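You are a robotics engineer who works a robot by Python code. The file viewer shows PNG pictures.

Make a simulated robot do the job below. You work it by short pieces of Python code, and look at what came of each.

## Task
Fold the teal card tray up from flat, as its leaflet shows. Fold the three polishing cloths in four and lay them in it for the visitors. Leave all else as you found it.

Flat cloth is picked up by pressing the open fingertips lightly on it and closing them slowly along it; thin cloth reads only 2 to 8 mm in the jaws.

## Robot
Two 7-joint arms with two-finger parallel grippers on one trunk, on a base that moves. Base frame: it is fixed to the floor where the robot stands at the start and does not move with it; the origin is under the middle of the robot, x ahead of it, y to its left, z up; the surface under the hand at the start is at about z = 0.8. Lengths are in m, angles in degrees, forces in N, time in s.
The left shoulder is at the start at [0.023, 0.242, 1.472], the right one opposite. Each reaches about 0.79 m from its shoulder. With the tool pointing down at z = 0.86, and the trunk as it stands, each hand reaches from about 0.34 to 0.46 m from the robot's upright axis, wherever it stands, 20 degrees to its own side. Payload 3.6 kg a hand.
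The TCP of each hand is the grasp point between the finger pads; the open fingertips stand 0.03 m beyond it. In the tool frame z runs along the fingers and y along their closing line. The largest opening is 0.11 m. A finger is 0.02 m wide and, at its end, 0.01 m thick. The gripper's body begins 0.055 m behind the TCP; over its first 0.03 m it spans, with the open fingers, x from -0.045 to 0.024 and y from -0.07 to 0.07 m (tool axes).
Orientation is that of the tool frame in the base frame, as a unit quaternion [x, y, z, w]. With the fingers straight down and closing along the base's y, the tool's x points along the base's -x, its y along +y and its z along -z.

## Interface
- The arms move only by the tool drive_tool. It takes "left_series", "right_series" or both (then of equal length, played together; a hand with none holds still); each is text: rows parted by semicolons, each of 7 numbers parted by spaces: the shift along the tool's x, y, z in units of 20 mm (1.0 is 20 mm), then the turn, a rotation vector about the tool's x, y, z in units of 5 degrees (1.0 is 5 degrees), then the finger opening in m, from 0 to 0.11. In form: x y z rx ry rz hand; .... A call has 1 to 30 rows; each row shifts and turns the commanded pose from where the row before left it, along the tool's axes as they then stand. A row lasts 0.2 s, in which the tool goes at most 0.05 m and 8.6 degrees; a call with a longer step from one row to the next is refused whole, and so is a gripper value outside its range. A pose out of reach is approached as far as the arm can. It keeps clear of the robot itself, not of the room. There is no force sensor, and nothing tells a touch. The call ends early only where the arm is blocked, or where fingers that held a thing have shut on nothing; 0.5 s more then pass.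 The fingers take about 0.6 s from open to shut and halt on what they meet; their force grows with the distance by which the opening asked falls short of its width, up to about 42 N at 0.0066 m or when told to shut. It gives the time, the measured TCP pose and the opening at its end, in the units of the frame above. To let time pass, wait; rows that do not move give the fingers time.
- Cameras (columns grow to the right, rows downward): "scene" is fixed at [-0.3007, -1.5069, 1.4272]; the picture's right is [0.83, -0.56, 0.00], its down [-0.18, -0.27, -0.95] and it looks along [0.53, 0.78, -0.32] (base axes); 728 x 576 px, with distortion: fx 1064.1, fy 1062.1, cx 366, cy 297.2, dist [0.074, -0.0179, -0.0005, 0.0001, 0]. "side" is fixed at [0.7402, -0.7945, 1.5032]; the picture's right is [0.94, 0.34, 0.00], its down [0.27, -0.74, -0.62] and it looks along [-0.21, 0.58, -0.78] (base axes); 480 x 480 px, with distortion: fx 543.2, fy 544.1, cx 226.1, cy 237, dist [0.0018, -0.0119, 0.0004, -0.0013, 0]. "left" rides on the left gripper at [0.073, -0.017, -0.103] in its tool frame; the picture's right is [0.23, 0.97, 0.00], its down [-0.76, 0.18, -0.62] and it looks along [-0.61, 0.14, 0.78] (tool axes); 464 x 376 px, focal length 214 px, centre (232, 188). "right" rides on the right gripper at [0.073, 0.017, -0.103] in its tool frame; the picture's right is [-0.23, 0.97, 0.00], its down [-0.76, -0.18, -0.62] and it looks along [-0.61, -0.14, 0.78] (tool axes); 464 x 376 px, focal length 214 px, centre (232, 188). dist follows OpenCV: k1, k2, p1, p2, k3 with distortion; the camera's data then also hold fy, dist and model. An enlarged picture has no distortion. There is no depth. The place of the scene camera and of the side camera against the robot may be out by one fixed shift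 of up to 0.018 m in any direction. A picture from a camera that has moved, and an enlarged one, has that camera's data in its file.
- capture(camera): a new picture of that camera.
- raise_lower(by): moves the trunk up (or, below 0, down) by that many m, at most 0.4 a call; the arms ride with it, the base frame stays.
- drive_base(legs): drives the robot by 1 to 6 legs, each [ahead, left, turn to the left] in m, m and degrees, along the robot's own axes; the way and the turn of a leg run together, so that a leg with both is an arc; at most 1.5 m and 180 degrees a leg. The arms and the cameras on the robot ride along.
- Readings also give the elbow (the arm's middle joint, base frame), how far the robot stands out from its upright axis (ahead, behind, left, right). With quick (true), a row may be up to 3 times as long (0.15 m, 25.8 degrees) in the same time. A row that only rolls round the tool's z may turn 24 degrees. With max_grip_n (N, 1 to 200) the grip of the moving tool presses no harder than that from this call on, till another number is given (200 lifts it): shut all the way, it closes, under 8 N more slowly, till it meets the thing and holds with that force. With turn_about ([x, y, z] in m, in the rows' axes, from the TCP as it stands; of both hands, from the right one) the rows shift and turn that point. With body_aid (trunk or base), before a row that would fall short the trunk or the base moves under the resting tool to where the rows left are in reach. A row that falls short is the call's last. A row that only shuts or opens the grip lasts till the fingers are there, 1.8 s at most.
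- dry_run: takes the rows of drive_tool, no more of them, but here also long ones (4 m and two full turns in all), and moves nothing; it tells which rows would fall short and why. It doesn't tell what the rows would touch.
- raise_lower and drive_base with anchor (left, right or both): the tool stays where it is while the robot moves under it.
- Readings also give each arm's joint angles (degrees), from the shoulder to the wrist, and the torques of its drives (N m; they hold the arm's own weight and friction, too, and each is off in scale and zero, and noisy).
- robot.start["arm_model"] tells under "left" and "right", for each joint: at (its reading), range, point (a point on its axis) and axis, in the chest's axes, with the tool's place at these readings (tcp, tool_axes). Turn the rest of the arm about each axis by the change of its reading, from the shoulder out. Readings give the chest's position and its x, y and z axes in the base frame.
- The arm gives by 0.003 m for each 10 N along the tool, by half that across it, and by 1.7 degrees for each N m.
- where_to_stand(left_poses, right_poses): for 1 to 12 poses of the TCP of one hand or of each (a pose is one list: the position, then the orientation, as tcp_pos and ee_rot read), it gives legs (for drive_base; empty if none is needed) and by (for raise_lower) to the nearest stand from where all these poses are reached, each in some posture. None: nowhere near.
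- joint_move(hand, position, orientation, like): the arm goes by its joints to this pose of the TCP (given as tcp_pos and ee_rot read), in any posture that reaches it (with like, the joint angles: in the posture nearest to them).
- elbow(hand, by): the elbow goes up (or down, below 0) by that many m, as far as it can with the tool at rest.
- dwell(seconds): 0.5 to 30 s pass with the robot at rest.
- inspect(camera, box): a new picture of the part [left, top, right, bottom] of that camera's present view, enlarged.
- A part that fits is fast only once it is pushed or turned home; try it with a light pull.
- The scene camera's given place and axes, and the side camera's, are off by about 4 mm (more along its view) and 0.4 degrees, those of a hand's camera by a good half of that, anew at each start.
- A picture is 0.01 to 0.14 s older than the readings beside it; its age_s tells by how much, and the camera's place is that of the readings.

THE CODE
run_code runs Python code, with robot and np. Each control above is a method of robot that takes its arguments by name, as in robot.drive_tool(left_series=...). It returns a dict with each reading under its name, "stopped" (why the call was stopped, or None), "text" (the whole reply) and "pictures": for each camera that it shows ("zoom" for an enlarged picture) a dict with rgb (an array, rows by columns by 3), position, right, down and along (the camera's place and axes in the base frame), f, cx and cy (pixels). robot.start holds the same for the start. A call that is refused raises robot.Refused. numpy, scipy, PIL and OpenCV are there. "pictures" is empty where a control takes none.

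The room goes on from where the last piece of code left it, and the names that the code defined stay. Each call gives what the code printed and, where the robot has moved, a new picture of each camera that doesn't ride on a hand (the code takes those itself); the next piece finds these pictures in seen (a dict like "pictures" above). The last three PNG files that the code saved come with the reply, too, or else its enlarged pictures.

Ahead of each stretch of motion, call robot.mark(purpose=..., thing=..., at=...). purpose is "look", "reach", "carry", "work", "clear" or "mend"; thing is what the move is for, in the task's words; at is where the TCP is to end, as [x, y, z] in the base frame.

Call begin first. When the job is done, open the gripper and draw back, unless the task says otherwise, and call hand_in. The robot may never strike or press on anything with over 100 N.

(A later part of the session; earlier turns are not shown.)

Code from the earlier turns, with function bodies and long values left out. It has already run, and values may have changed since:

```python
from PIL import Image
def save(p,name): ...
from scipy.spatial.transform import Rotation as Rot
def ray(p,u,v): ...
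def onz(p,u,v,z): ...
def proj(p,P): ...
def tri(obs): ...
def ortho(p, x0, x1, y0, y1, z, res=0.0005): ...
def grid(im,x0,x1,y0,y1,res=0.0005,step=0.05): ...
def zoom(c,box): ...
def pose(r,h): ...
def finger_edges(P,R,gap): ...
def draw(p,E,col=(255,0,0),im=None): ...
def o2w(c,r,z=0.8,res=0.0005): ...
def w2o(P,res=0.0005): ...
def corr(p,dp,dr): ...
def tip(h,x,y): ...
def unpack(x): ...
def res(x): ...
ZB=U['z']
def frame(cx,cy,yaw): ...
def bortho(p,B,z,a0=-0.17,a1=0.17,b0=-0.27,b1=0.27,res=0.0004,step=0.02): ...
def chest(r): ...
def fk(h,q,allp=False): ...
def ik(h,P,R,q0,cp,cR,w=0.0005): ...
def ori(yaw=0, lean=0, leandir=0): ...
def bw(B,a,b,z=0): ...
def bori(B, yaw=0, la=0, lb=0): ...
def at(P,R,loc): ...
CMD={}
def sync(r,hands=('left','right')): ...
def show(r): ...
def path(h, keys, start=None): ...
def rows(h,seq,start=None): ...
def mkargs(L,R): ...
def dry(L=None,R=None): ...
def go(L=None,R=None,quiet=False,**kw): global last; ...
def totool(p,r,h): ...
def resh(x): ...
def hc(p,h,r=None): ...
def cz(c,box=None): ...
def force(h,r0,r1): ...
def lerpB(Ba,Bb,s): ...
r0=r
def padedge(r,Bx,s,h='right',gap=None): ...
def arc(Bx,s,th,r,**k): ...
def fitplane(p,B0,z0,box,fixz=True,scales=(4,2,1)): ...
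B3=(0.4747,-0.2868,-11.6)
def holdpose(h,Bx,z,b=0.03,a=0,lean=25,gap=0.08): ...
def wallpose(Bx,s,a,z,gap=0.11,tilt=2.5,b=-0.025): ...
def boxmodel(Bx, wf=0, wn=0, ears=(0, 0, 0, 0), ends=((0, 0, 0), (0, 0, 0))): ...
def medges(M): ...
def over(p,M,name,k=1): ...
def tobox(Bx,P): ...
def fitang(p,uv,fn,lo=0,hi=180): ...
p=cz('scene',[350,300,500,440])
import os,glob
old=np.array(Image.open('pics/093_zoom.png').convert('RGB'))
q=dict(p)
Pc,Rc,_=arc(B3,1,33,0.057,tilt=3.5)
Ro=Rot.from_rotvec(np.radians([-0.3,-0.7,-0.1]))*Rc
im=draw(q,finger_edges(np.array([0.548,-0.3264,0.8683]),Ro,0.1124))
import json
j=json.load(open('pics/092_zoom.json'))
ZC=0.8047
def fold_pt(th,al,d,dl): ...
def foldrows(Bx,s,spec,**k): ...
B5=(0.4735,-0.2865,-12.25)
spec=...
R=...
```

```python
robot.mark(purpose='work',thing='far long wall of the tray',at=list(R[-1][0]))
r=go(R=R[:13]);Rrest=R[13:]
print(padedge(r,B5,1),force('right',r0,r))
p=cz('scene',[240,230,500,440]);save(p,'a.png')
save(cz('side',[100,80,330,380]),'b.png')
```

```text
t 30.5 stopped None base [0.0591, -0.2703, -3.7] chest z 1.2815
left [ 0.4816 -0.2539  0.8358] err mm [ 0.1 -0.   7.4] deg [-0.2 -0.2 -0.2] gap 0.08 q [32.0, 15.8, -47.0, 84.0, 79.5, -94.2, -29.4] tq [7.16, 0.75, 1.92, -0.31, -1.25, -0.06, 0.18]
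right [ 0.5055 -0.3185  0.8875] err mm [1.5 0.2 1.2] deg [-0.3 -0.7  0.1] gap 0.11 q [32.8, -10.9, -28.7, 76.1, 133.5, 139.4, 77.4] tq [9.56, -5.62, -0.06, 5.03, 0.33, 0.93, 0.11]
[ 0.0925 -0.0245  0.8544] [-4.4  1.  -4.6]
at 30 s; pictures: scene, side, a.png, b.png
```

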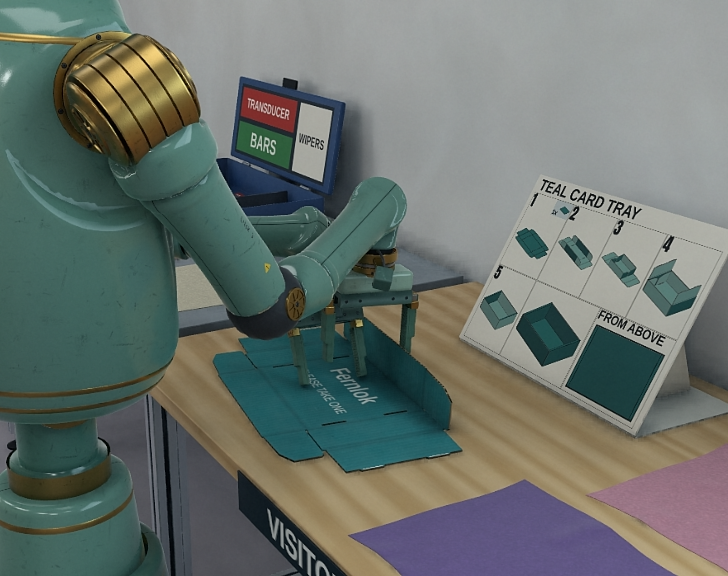

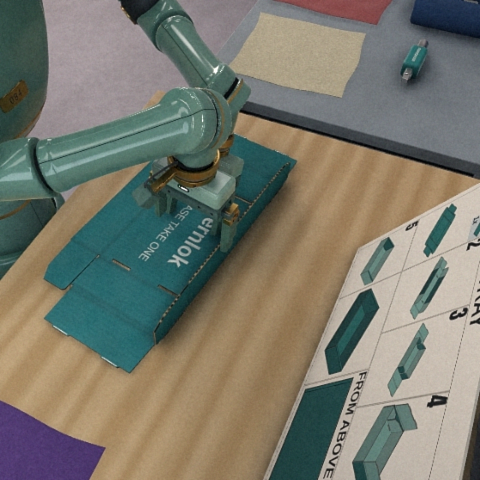

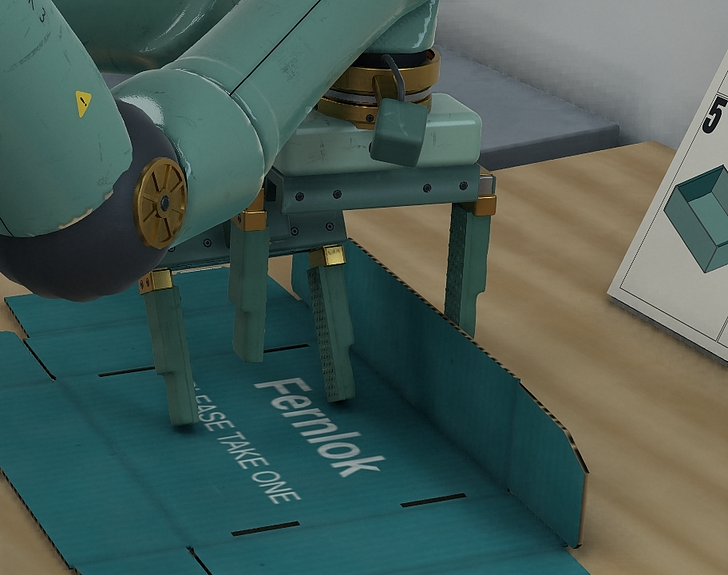

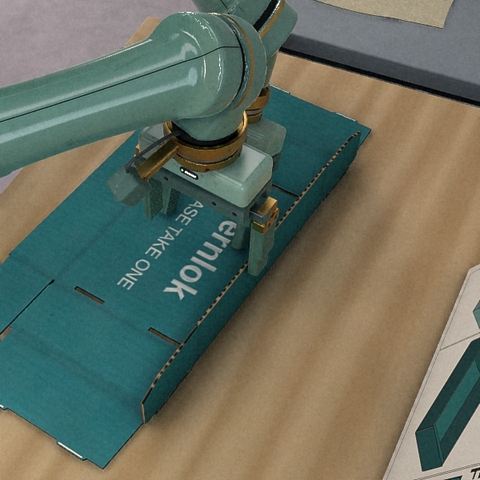

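```python
print(fitang(p,(519,380),lambda t:boxmodel(B5,t)['far'][2]))
R=foldrows(B5,1,[(99,4,.014,0),(108,4,.013,0),(113,4,.013,0),(115,4,.013,0)])
robot.mark(purpose='work',thing='far long wall of the tray',at=list(R[-1][0]))
r=go(R=R)
print(padedge(r,B5,1),force('right',r0,r))
p=cz('scene',[240,230,500,440]);
over(p,boxmodel(B5,112),'a.png')
```

```text
(np.float64(85.75), np.float64(3.5))
t 31.5 stopped None base [0.0592, -0.2703, -3.7] chest z 1.2815
left [ 0.4816 -0.2539  0.8358] err mm [ 0.1 -0.   7.4] deg [-0.2 -0.2 -0.2] gap 0.08 q [32.0, 15.8, -47.0, 84.0, 79.5, -94.2, -29.3] tq [7.13, 1.14, 2.01, 0.17, -1.26, 0.01, 0.22]
right [ 0.484  -0.3139  0.8852] err mm [1.6 0.1 0.3] deg [-0.5 -0.5  0.1] gap 0.11 q [29.7, -9.8, -31.3, 81.0, 131.7, 142.8, 77.2] tq [9.74, -6.86, 0.14, 5.73, 0.6, 0.94, 0.09]
[ 0.0704 -0.0247  0.8519] [-3.6  2.9 -3.9]
at 32 s; pictures: scene, side, a.png
```

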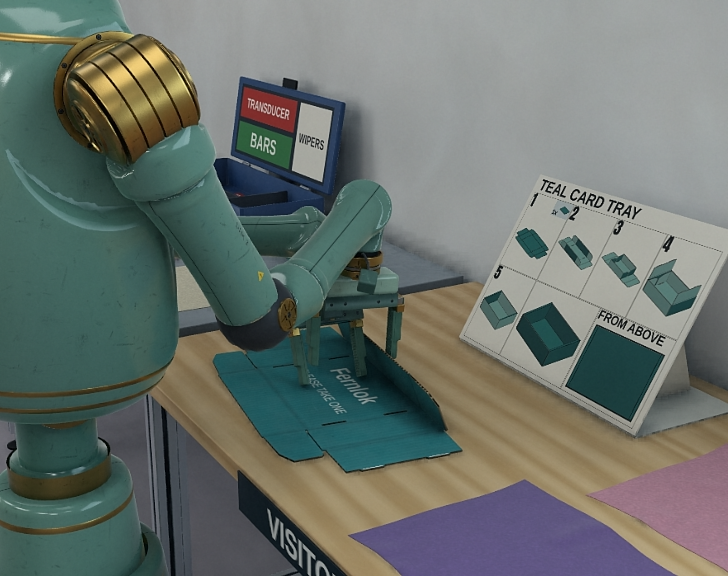

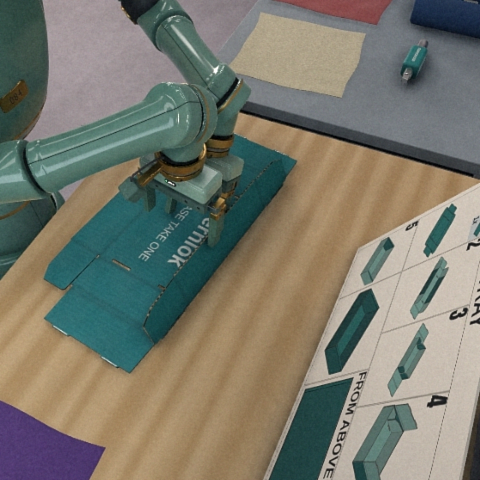

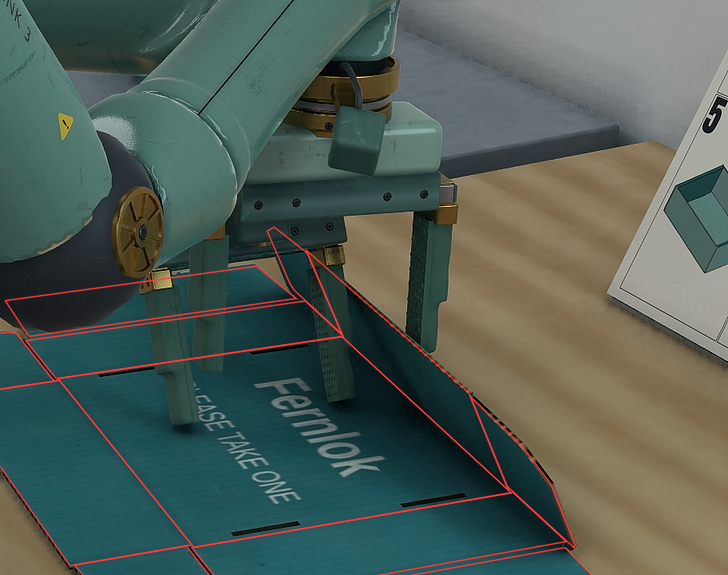

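```python
R=[wallpose(B5,1,0.078,0.854,tilt=4),wallpose(B5,1,0.09,0.857,tilt=4),wallpose(B5,1,0.099,0.861,tilt=4)]
robot.mark(purpose='clear',thing='far long wall of the tray',at=list(R[-1][0]))
r=go(R=R)
print(padedge(r,B5,1),force('right',r0,r))
p=cz('scene',[330,290,480,440]);
over(p,boxmodel(B5,88),'a.png')
```

```text
t 32.5 stopped None base [0.0591, -0.2703, -3.7] chest z 1.282
left [ 0.4816 -0.254   0.8358] err mm [ 0.1 -0.1  7.4] deg [-0.2 -0.2 -0.2] gap 0.08 q [32.0, 15.7, -47.0, 83.8, 79.5, -94.1, -29.5] tq [6.98, 0.64, 1.86, -0.03, -1.24, -0.07, 0.22]
right [ 0.5127 -0.3203  0.895 ] err mm [0.5 0.2 0.2] deg [-0.3 -0.1  0.1] gap 0.11 q [35.0, -10.7, -28.8, 74.3, 134.4, 140.6, 76.6] tq [12.62, -6.57, 0.59, 6.51, 0.06, 0.21, 0.09]
[ 0.0995 -0.0248  0.8613] [ 0.6  2.3 -2. ]
at 33 s; pictures: scene, side, a.png
```

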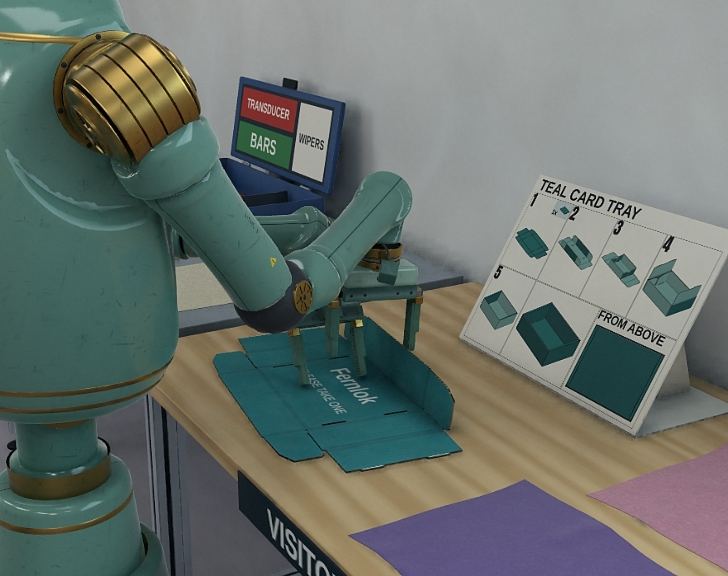

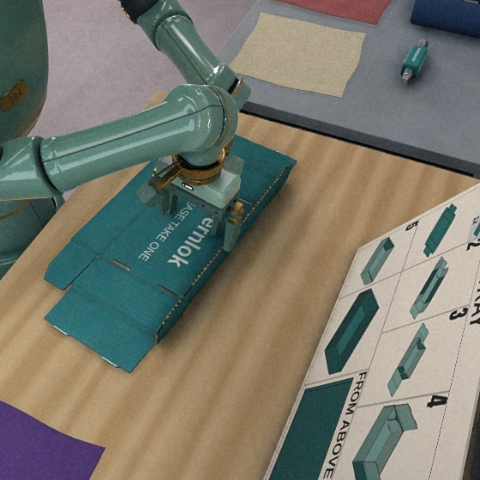

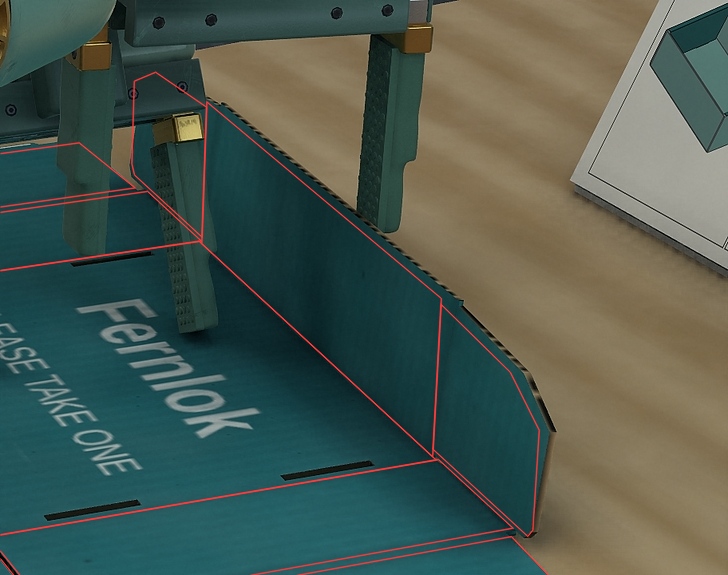

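```python
R=foldrows(B5,1,[(90,4,.012,0),(104,4,.013,0),(115,4,.013,0),(120,4,.013,0),(120,4,.013,0)])
robot.mark(purpose='work',thing='far long wall of the tray',at=list(R[-1][0]))
r=go(R=R,quiet=True);print(padedge(r,B5,1))
over(cz('scene',[330,290,480,440]),boxmodel(B5,117),'a.png')
kn=wallpose(B5,-1,0.156,0.811,tilt=3.2)
R=path('right',[(2,)+wallpose(B5,1,0.082,0.868,tilt=4),(1,)+wallpose(B5,1,0.078,0.879,tilt=3),(2,)+wallpose(B5,1,0.03,0.876,tilt=1),(4,)+wallpose(B5,-1,0.15,0.83,tilt=3.2),(2,)+kn])
for P,Rr,g in R: print(tobox(B5,P+Rr.apply([0,-.056,.03])),tobox(B5,P+Rr.apply([0,.056,.03])))
dry(R=R)
```

```text
[ 0.0662 -0.0242  0.8518]
[ 0.0775 -0.025   0.0545] [-0.0343 -0.025   0.0623]
[ 0.0818 -0.025   0.064 ] [-0.0299 -0.025   0.0718]
[ 0.0778 -0.025   0.075 ] [-0.034  -0.025   0.0809]
[ 0.0572 -0.025   0.0744] [-0.0547 -0.025   0.0784]
[ 0.0298 -0.025   0.072 ] [-0.0822 -0.025   0.074 ]
[ 0.0086 -0.025   0.0659] [-0.1034 -0.025   0.0659]
[-0.0121 -0.025   0.0553] [-0.1241 -0.025   0.0531]
[-0.0288 -0.025   0.043 ] [-0.1407 -0.025   0.0388]
[-0.038  -0.025   0.0323] [-0.1498 -0.025   0.026 ]
[-0.0422 -0.025   0.0225] [-0.154  -0.025   0.0162]
[-0.044  -0.025   0.0133] [-0.1558 -0.025   0.007 ]
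every row is in reach
at 34 s; pictures: scene, side, a.png
```

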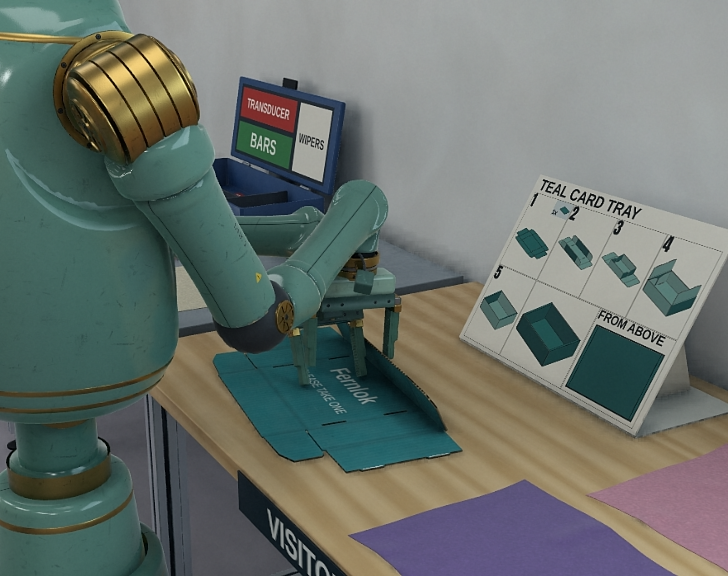

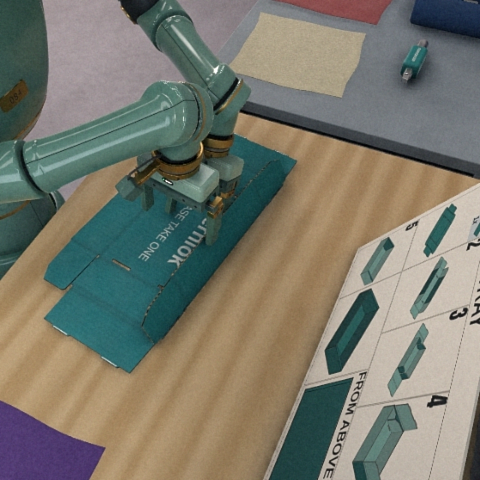

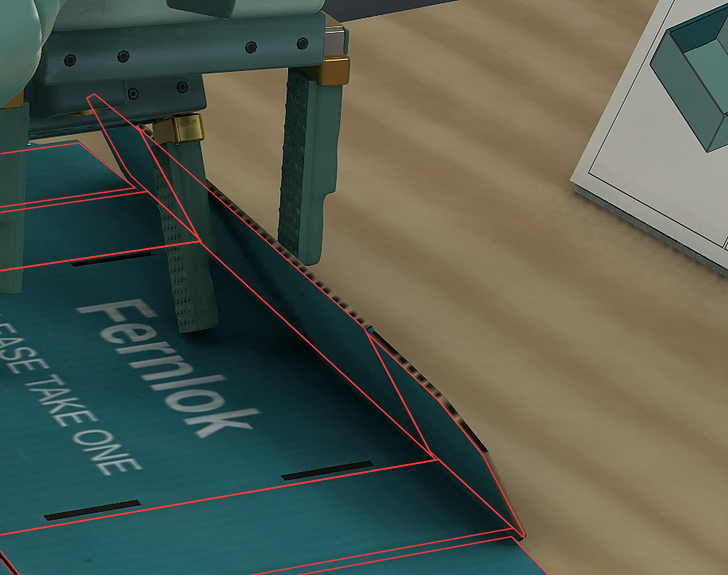

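```python
R=path('right',[(2,)+wallpose(B5,1,0.087,0.864,tilt=4),(1,)+wallpose(B5,1,0.086,0.876,tilt=3),(2,)+wallpose(B5,1,0.035,0.875,tilt=1),(4,)+wallpose(B5,-1,0.15,0.83,tilt=3.2),(2,)+kn])
robot.mark(purpose='reach',thing='near long wall of the tray',at=list(R[-1][0]))
r=go(R=R);r0n=r
print(padedge(r,B5,-1))
p=cz('right');Image.fromarray(bortho(p,B5,0.8048)).save('c.png')
save(cz('right',[260,90,380,190]),'a.png')
pd=cz('side',[0,110,330,440]);print(fitplane(pd,B5,ZB,(-0.08,0.07,-0.26,-0.1)))
over(cz('scene',[330,290,480,440]),boxmodel(B5,90),'b.png')
```

```text
t 36.3 stopped None base [0.0591, -0.2703, -3.7] chest z 1.282
left [ 0.4817 -0.254   0.8358] err mm [ 0.2 -0.1  7.4] deg [-0.2 -0.2 -0.2] gap 0.08 q [32.0, 15.7, -47.0, 83.8, 79.5, -94.1, -29.5] tq [6.52, 1.28, 1.76, 0.31, -1.11, -0.13, 0.24]
right [ 0.3688 -0.2887  0.8434] err mm [-0.1  0.7 -0.7] deg [-0.2 -0.  -0. ] gap 0.11 q [10.2, -4.2, -44.9, 100.3, 128.9, 133.8, 93.8] tq [6.27, -5.68, 0.08, 6.14, -0.2, 0.11, 0.04]
[-0.1562 -0.0244  0.8102]
((0.4731, -0.286, -12.2), 0.8055, 0.905)
at 36 s; pictures: scene, side, c.png, a.png, b.png
```

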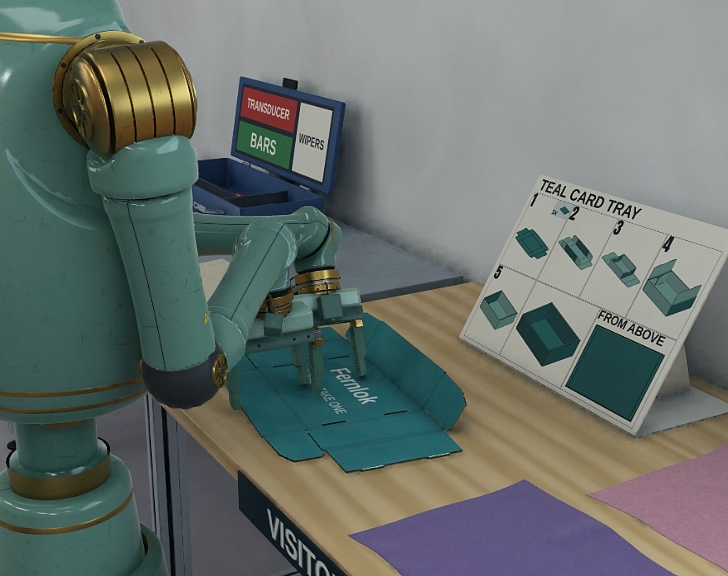

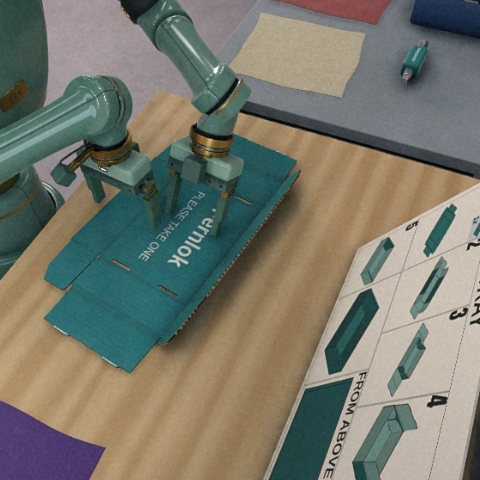

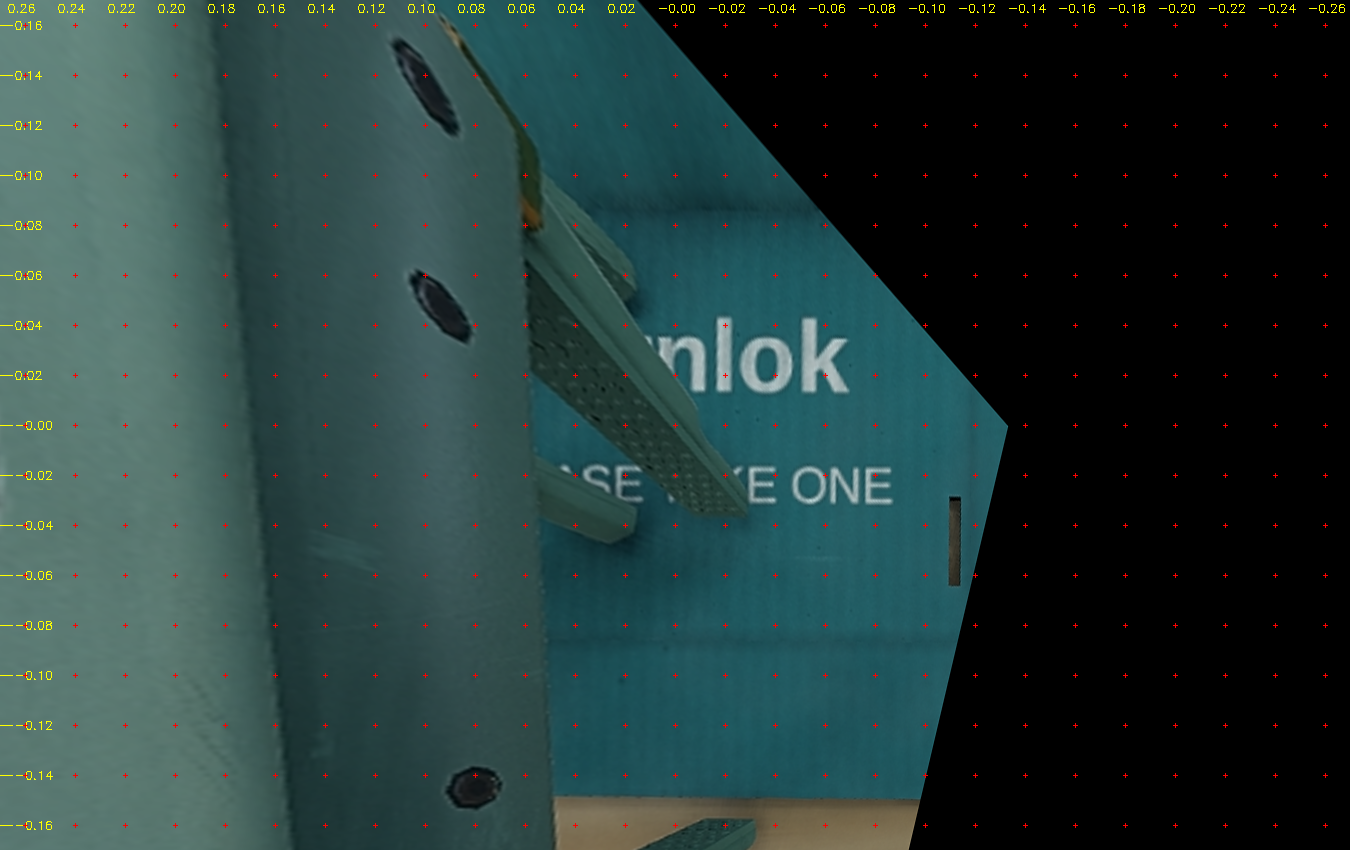

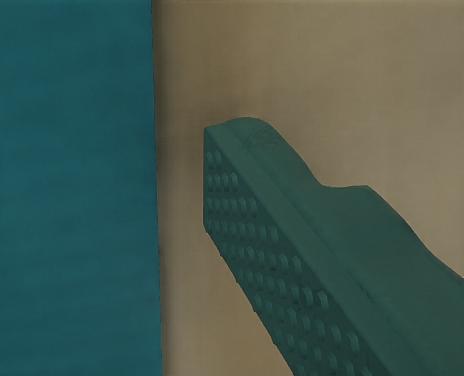

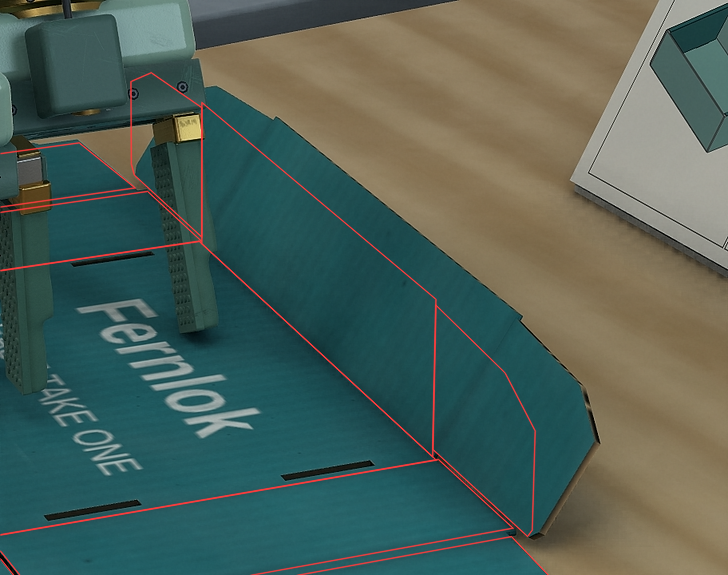

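```python
p=cz('scene',[330,290,480,440]);print('far',fitang(p,(521,316),lambda t:boxmodel(B5,t)['far'][2]))
HA=0.0863
R=[wallpose(B5,-1,0.154,0.805,tilt=3.2),wallpose(B5,-1,0.152,0.801,tilt=3.2),wallpose(B5,-1,0.148,0.8005,tilt=3.3),wallpose(B5,-1,0.1445,0.8000,tilt=3.5)]
robot.mark(purpose='work',thing='near long wall of the tray',at=list(arc(B5,-1,38,0.056,tilt=3.5)[0]))
r=go(R=R)
print(padedge(r,B5,-1),force('right',r0n,r))
save(cz('right',[260,90,380,190]),'a.png')
over(cz('scene',[330,290,480,440]),boxmodel(B5,66),'b.png')
```

```text
far (np.float64(55.5), np.float64(3.5))
t 37.6 stopped None base [0.0591, -0.2703, -3.7] chest z 1.2819
left [ 0.4828 -0.254   0.836 ] err mm [ 1.3 -0.1  7.6] deg [-0.2 -0.3 -0. ] gap 0.0802 q [32.1, 15.6, -46.9, 83.5, 79.4, -94.1, -29.5] tq [4.79, 0.16, 0.05, 0.21, -0.49, -0.54, 0.2]
right [ 0.3775 -0.2912  0.8338] err mm [-2.5  0.6  0.4] deg [0.1 1.  0.4] gap 0.11 q [11.3, -4.2, -43.9, 97.3, 132.4, 130.5, 94.9] tq [10.17, -5.4, 1.99, 6.92, -1.45, -1.71, 0.22]
[-0.1476 -0.0254  0.8013] [ 9.7  0.4 -1.9]
at 38 s; pictures: scene, side, a.png, b.png
```

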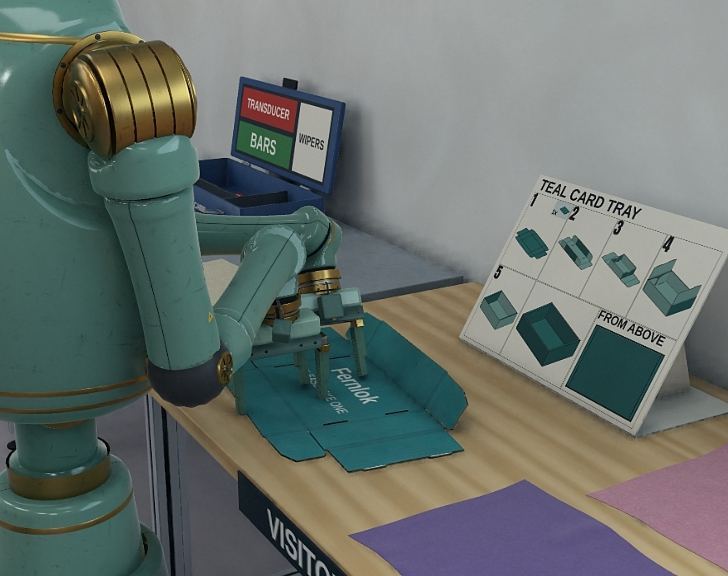

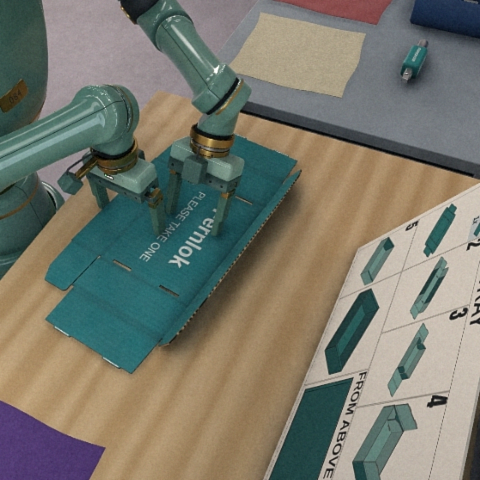

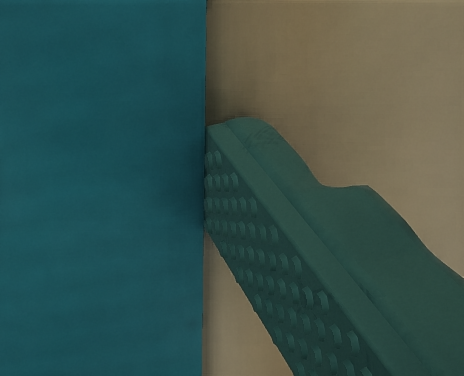

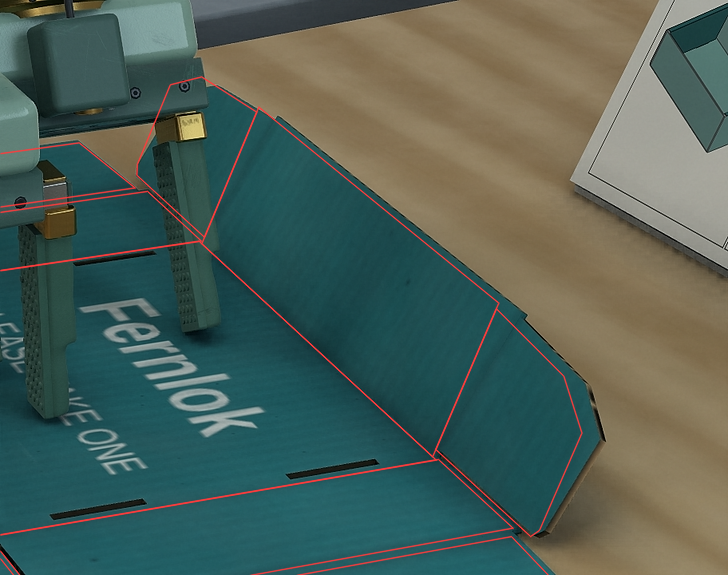

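```python
HA=0.085;HZ=0.803
R=[arc(B5,-1,t,rr,tilt=3.5) for t,rr in[(-2,0.0588),(2,0.0584),(9,0.058),(18,0.0576),(28,0.057),(38,0.0562)]]
r=go(R=R)
print(padedge(r,B5,-1),force('right',r0n,r))
save(cz('right',[260,90,380,190]),'a.png')
save(cz('side',[20,110,220,310]),'b.png')
```

```text
t 39.1 stopped None base [0.0592, -0.2703, -3.7] chest z 1.282
left [ 0.4842 -0.254   0.8359] err mm [ 2.7 -0.1  7.5] deg [-0.3 -0.3  0.2] gap 0.0802 q [32.1, 15.6, -46.9, 83.7, 79.3, -94.0, -29.3] tq [4.38, 0.51, 0.12, 0.02, -0.73, -0.61, -0.02]
right [ 0.3952 -0.294   0.8704] err mm [ 0.3  1.  -0.6] deg [ 0.  -0.1  0.1] gap 0.11 q [17.5, -2.2, -46.3, 100.8, 130.7, 140.9, 91.7] tq [8.29, -5.34, 0.85, 5.75, -0.06, -0.05, 0.11]
[-0.1291 -0.024   0.8369] [ 1.4  0.8 -0.5]
at 39 s; pictures: scene, side, a.png, b.png
```

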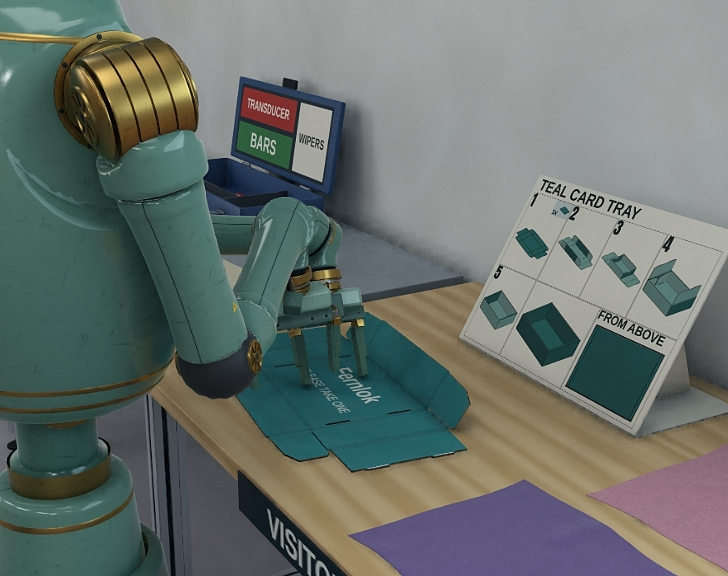

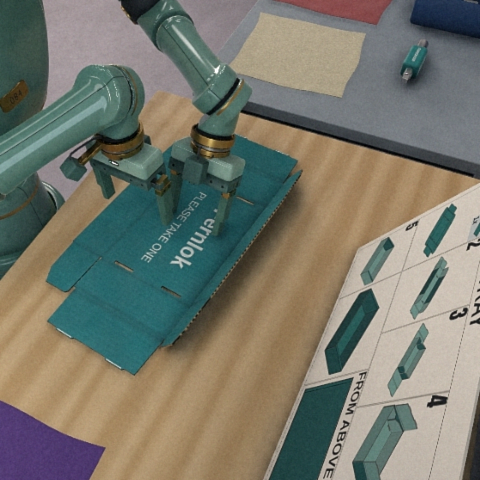

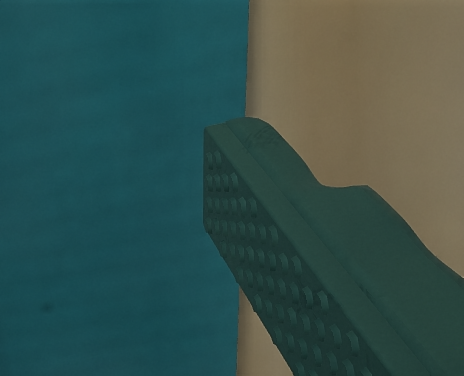

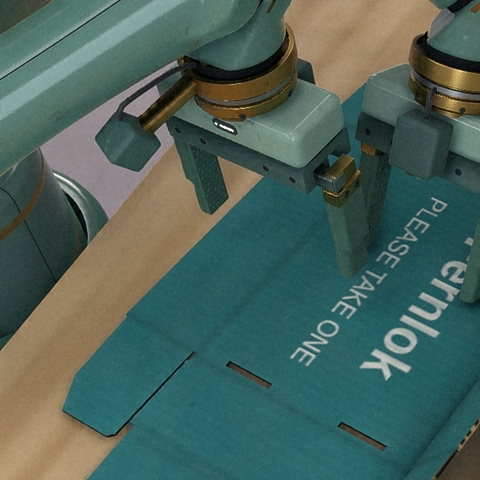

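```python
pd=cz('side',[0,110,330,440]);B6,_,n=fitplane(pd,(0.477,-0.287,-11),ZB,(-0.08,0.07,-0.26,-0.1));print(B6,n)
ps=cz('scene',[200,310,500,480]);B6s,_,n=fitplane(ps,B6,ZB,(-0.07,0.07,-0.12,-0.03));print(B6s,n)
p=cz('scene',[245,405,345,475]);over(p,boxmodel(B6s,55),'a.png')
p=cz('right');Image.fromarray(bortho(p,B6,0.8045)).save('c.png')
```

```text
(0.4773, -0.2866, -11.51) 0.91
(0.4779, -0.2867, -11.54) 0.936
at 39 s; pictures: a.png, c.png
```

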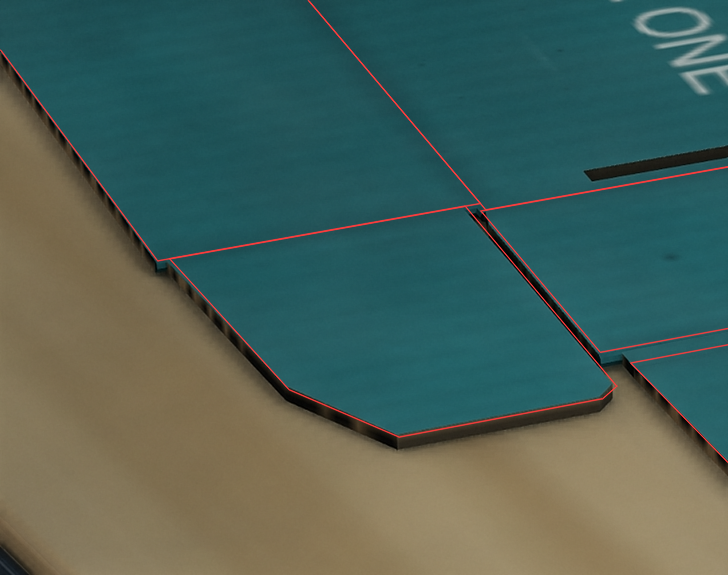

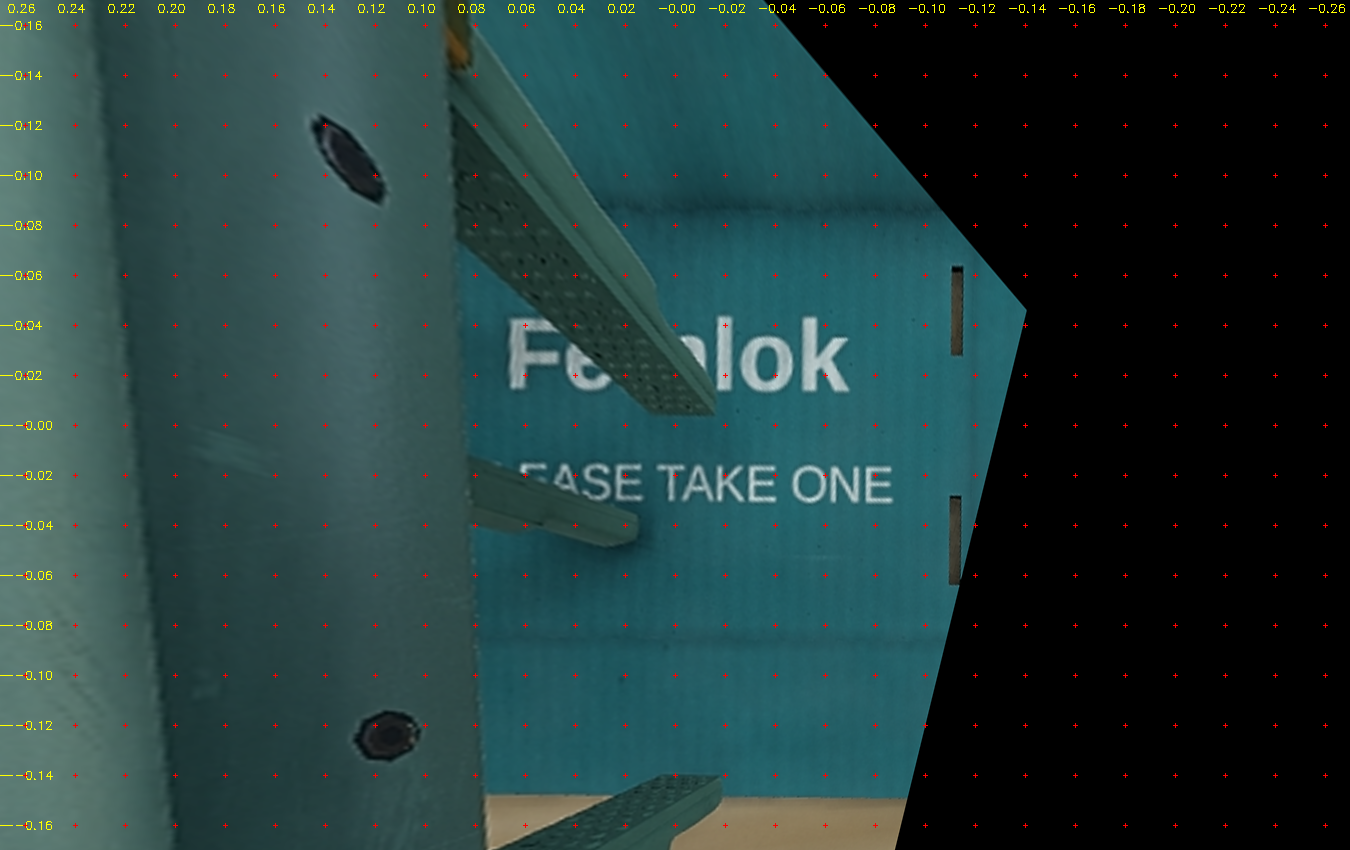

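```python
B6=(0.4776,-0.2870,-11.55)
HA=0.0863;HZ=0.803
R=[wallpose(B6,-1,0.14,0.833,tilt=3.3),wallpose(B6,-1,0.152,0.822,tilt=3.3),wallpose(B6,-1,0.155,0.81,tilt=3.3),wallpose(B6,-1,0.153,0.802,tilt=3.3),wallpose(B6,-1,0.149,0.7998,tilt=3.4),wallpose(B6,-1,0.144,0.7995,tilt=3.8)]
R+=[arc(B6,-1,t,rr,tilt=4.1) for t,rr in[(-1.5,0.0566),(4,0.0556),(12,0.0546),(21,0.0538),(30,0.0532),(37,0.053)]]
robot.mark(purpose='mend',thing='near long wall of the tray',at=list(R[-1][0]))
r=go(R=R)
print(padedge(r,B6,-1),force('right',r0n,r))
save(cz('right',[260,90,380,190]),'a.png')
save(cz('side',[20,110,220,310]),'b.png')
```

```text
t 42.5 stopped None base [0.0591, -0.2703, -3.7] chest z 1.2818
left [ 0.4851 -0.254   0.8357] err mm [ 3.6 -0.1  7.3] deg [-0.1 -0.3  0.4] gap 0.0794 q [32.1, 15.6, -46.8, 83.6, 79.2, -93.9, -29.2] tq [3.49, 0.32, -0.72, 0.41, -0.06, -0.92, -0.03]
right [ 0.3996 -0.2968  0.8693] err mm [ 0.2 -0.3  0.5] deg [ 0.  -0.1  0. ] gap 0.11 q [17.0, -2.6, -45.1, 100.5, 130.3, 139.7, 90.5] tq [7.19, -5.43, 1.03, 6.42, -0.13, 0.03, 0.07]
[-0.1283 -0.0252  0.8353] [ 0.3 -0.2  1.2]
at 43 s; pictures: scene, side, a.png, b.png
```

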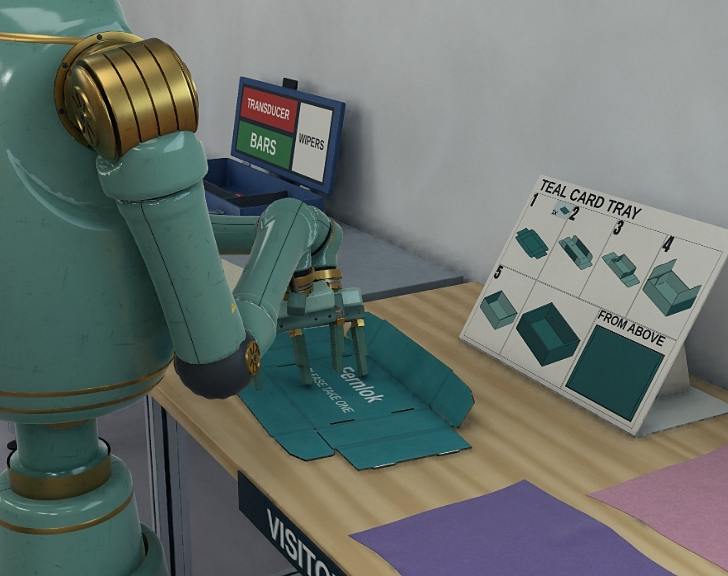

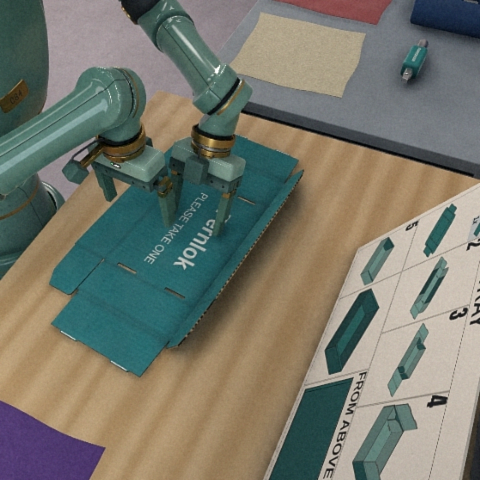

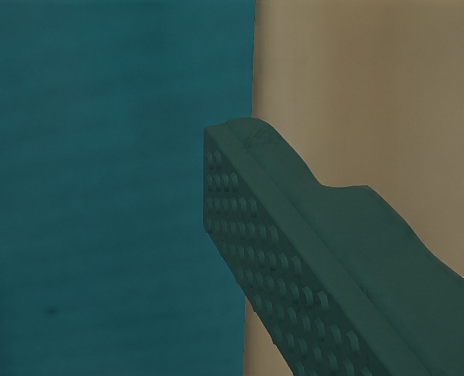

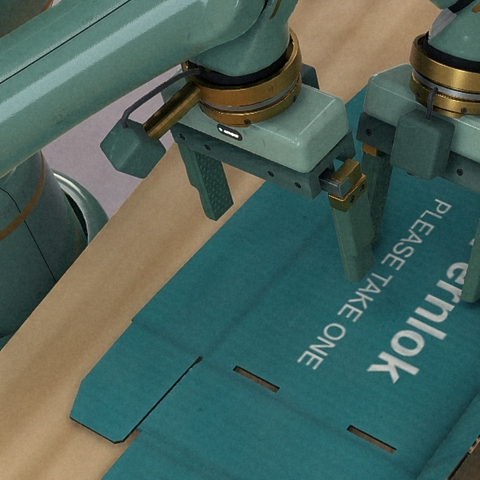

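```python
pd=cz('side',[0,110,330,440]);B7,_,n=fitplane(pd,(0.482,-0.287,-10.5),ZB,(-0.08,0.07,-0.26,-0.1));print(B7,n)
ps=cz('scene',[200,310,500,480]);B7s,_,n=fitplane(ps,B7,ZB,(-0.07,0.07,-0.12,-0.03));print(B7s,n)
p=cz('scene',[245,405,345,475]);over(p,boxmodel(B7s,55,5),'a.png')
p2=cz('right');Image.fromarray(bortho(p2,B7,0.8045)).save('c.png')
```

```text
(0.4818, -0.2869, -10.65) 0.905
(0.4825, -0.2872, -10.68) 0.936
at 43 s; pictures: a.png, c.png
```

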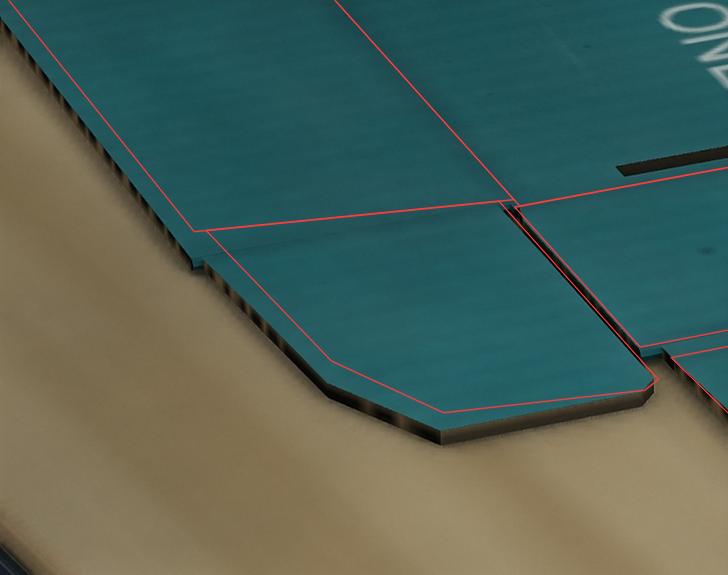

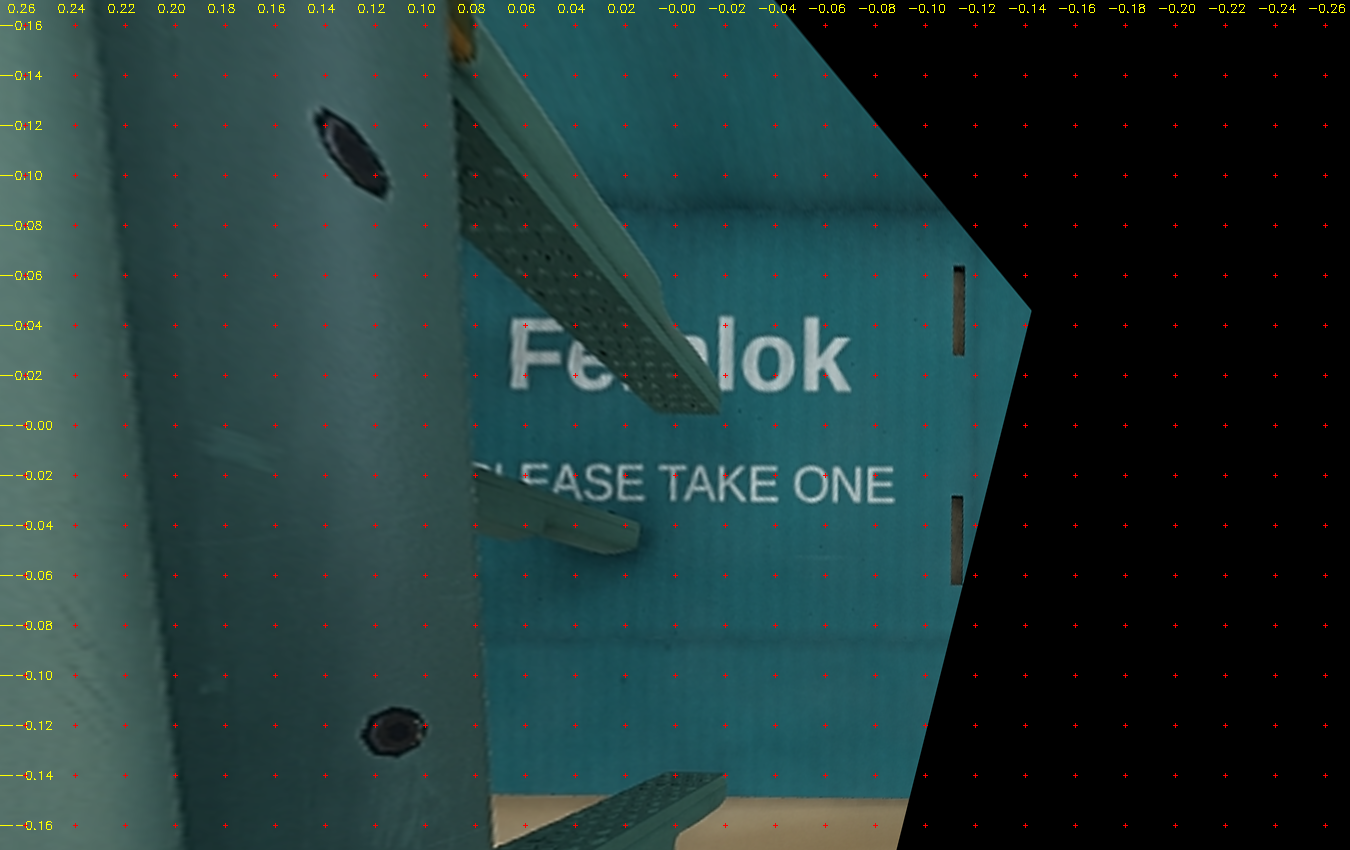

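```python
B7=(0.4822,-0.2877,-10.68)
HA=0.0863;HZ=0.8035
P0,R0,g0=CMD['left']
L=[(P0-[0,0,0.001],R0,g0),(P0-[0,0,0.002],R0,g0)]
R=[wallpose(B7,-1,0.14,0.832,tilt=3.3),wallpose(B7,-1,0.152,0.821,tilt=3.3),wallpose(B7,-1,0.155,0.809,tilt=3.1),wallpose(B7,-1,0.153,0.801,tilt=2.8),wallpose(B7,-1,0.149,0.7988,tilt=3.0),wallpose(B7,-1,0.1445,0.7985,tilt=3.3)]
robot.mark(purpose='mend',thing='near long wall of the tray',at=list(arc(B7,-1,30,0.058,tilt=3.5)[0]))
r=go(L,R)
print(padedge(r,B7,-1),force('right',r0n,r))
save(cz('right',[280,105,350,165]),'a.png')
save(cz('scene',[215,385,275,435]),'b.png')
```

```text
t 44.1 stopped None base [0.0591, -0.2703, -3.7] chest z 1.2818
left [ 0.4851 -0.254   0.8357] err mm [ 3.6 -0.1  9.3] deg [-0.2 -0.4  0.4] gap 0.0794 q [32.2, 15.5, -46.8, 83.2, 79.2, -93.8, -29.5] tq [1.89, 0.11, -1.87, -0.44, -0.15, -1.11, -0.06]
right [ 0.3845 -0.2944  0.833 ] err mm [-4.5  1.2  1.3] deg [0.3 1.3 0.4] gap 0.11 q [12.4, -4.1, -42.9, 96.2, 133.8, 130.3, 92.7] tq [10.76, -5.43, 2.04, 5.56, -1.5, -1.89, 0.14]
[-0.1499 -0.025   0.8011] [11.6  1.6 -6.1]
at 44 s; pictures: scene, side, a.png, b.png
```

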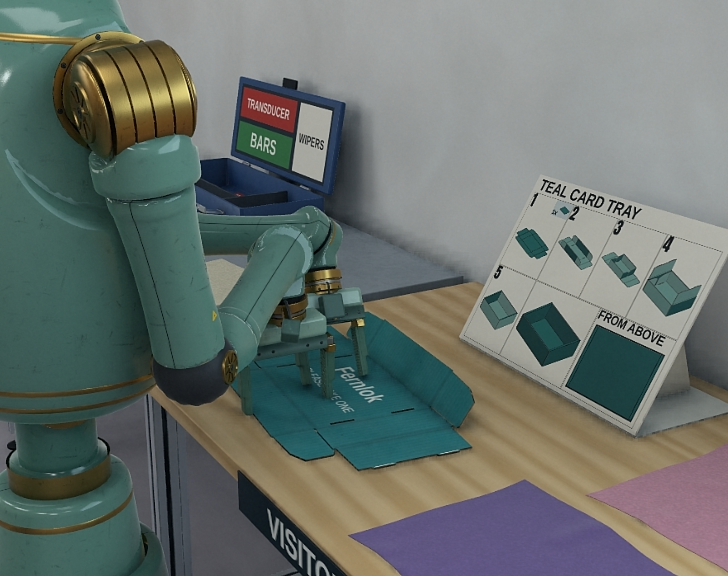

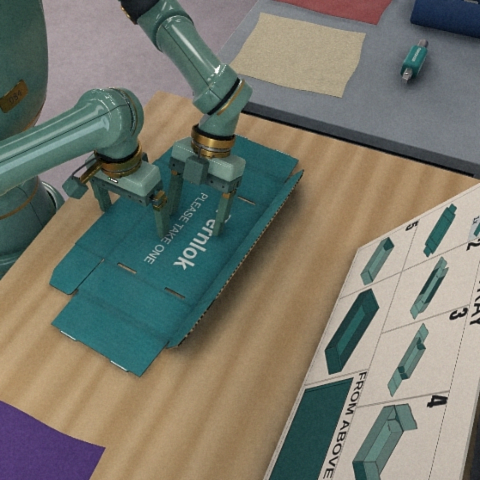

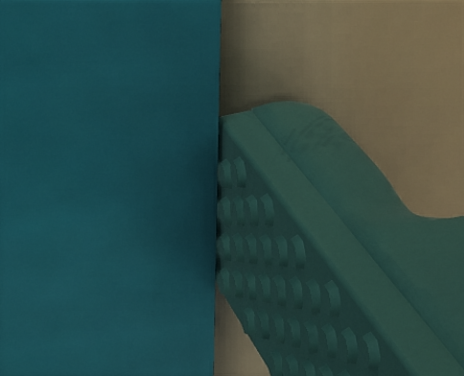

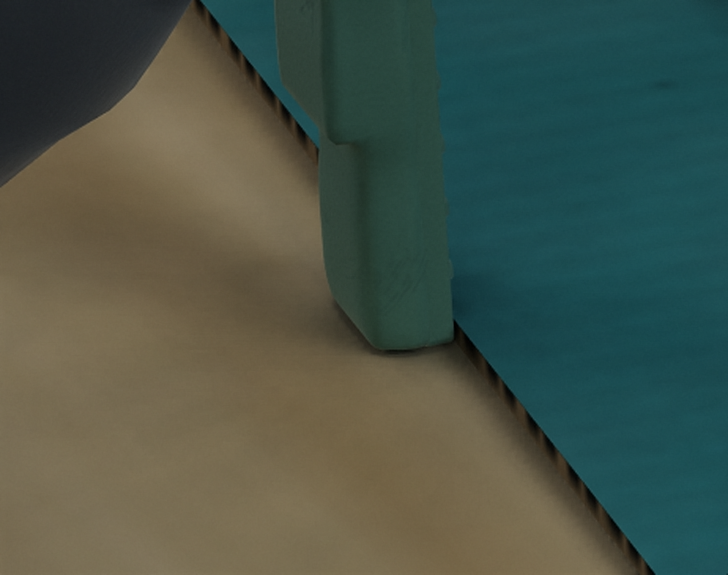

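```python
R=[arc(B7,-1,t,rr,tilt=3.5) for t,rr in[(-2,0.0582),(4,0.058),(11,0.058)]]
r=go(R=R)
print(padedge(r,B7,-1),force('right',r0n,r))
save(cz('right',[280,105,350,165]),'a.png')
save(cz('scene',[215,375,275,425]),'b.png')
```

```text
t 45.2 stopped None base [0.0592, -0.2703, -3.7] chest z 1.2817
left [ 0.4851 -0.254   0.8357] err mm [ 3.6 -0.1  9.3] deg [-0.2 -0.4  0.4] gap 0.0794 q [32.2, 15.5, -46.8, 83.3, 79.2, -93.8, -29.4] tq [1.76, 0.9, -1.69, -0.38, -0.25, -1.09, -0.06]
right [ 0.3857 -0.2949  0.8459] err mm [-4.4  0.9 -2. ] deg [0.1 0.8 0.3] gap 0.11 q [13.4, -3.5, -44.0, 98.5, 132.1, 134.2, 91.6] tq [12.19, -6.1, 3.01, 7.76, -1.51, -1.77, 0.06]
[-0.1482 -0.0252  0.8133] [10.1 -0.   2.5]
at 45 s; pictures: scene, side, a.png, b.png
```

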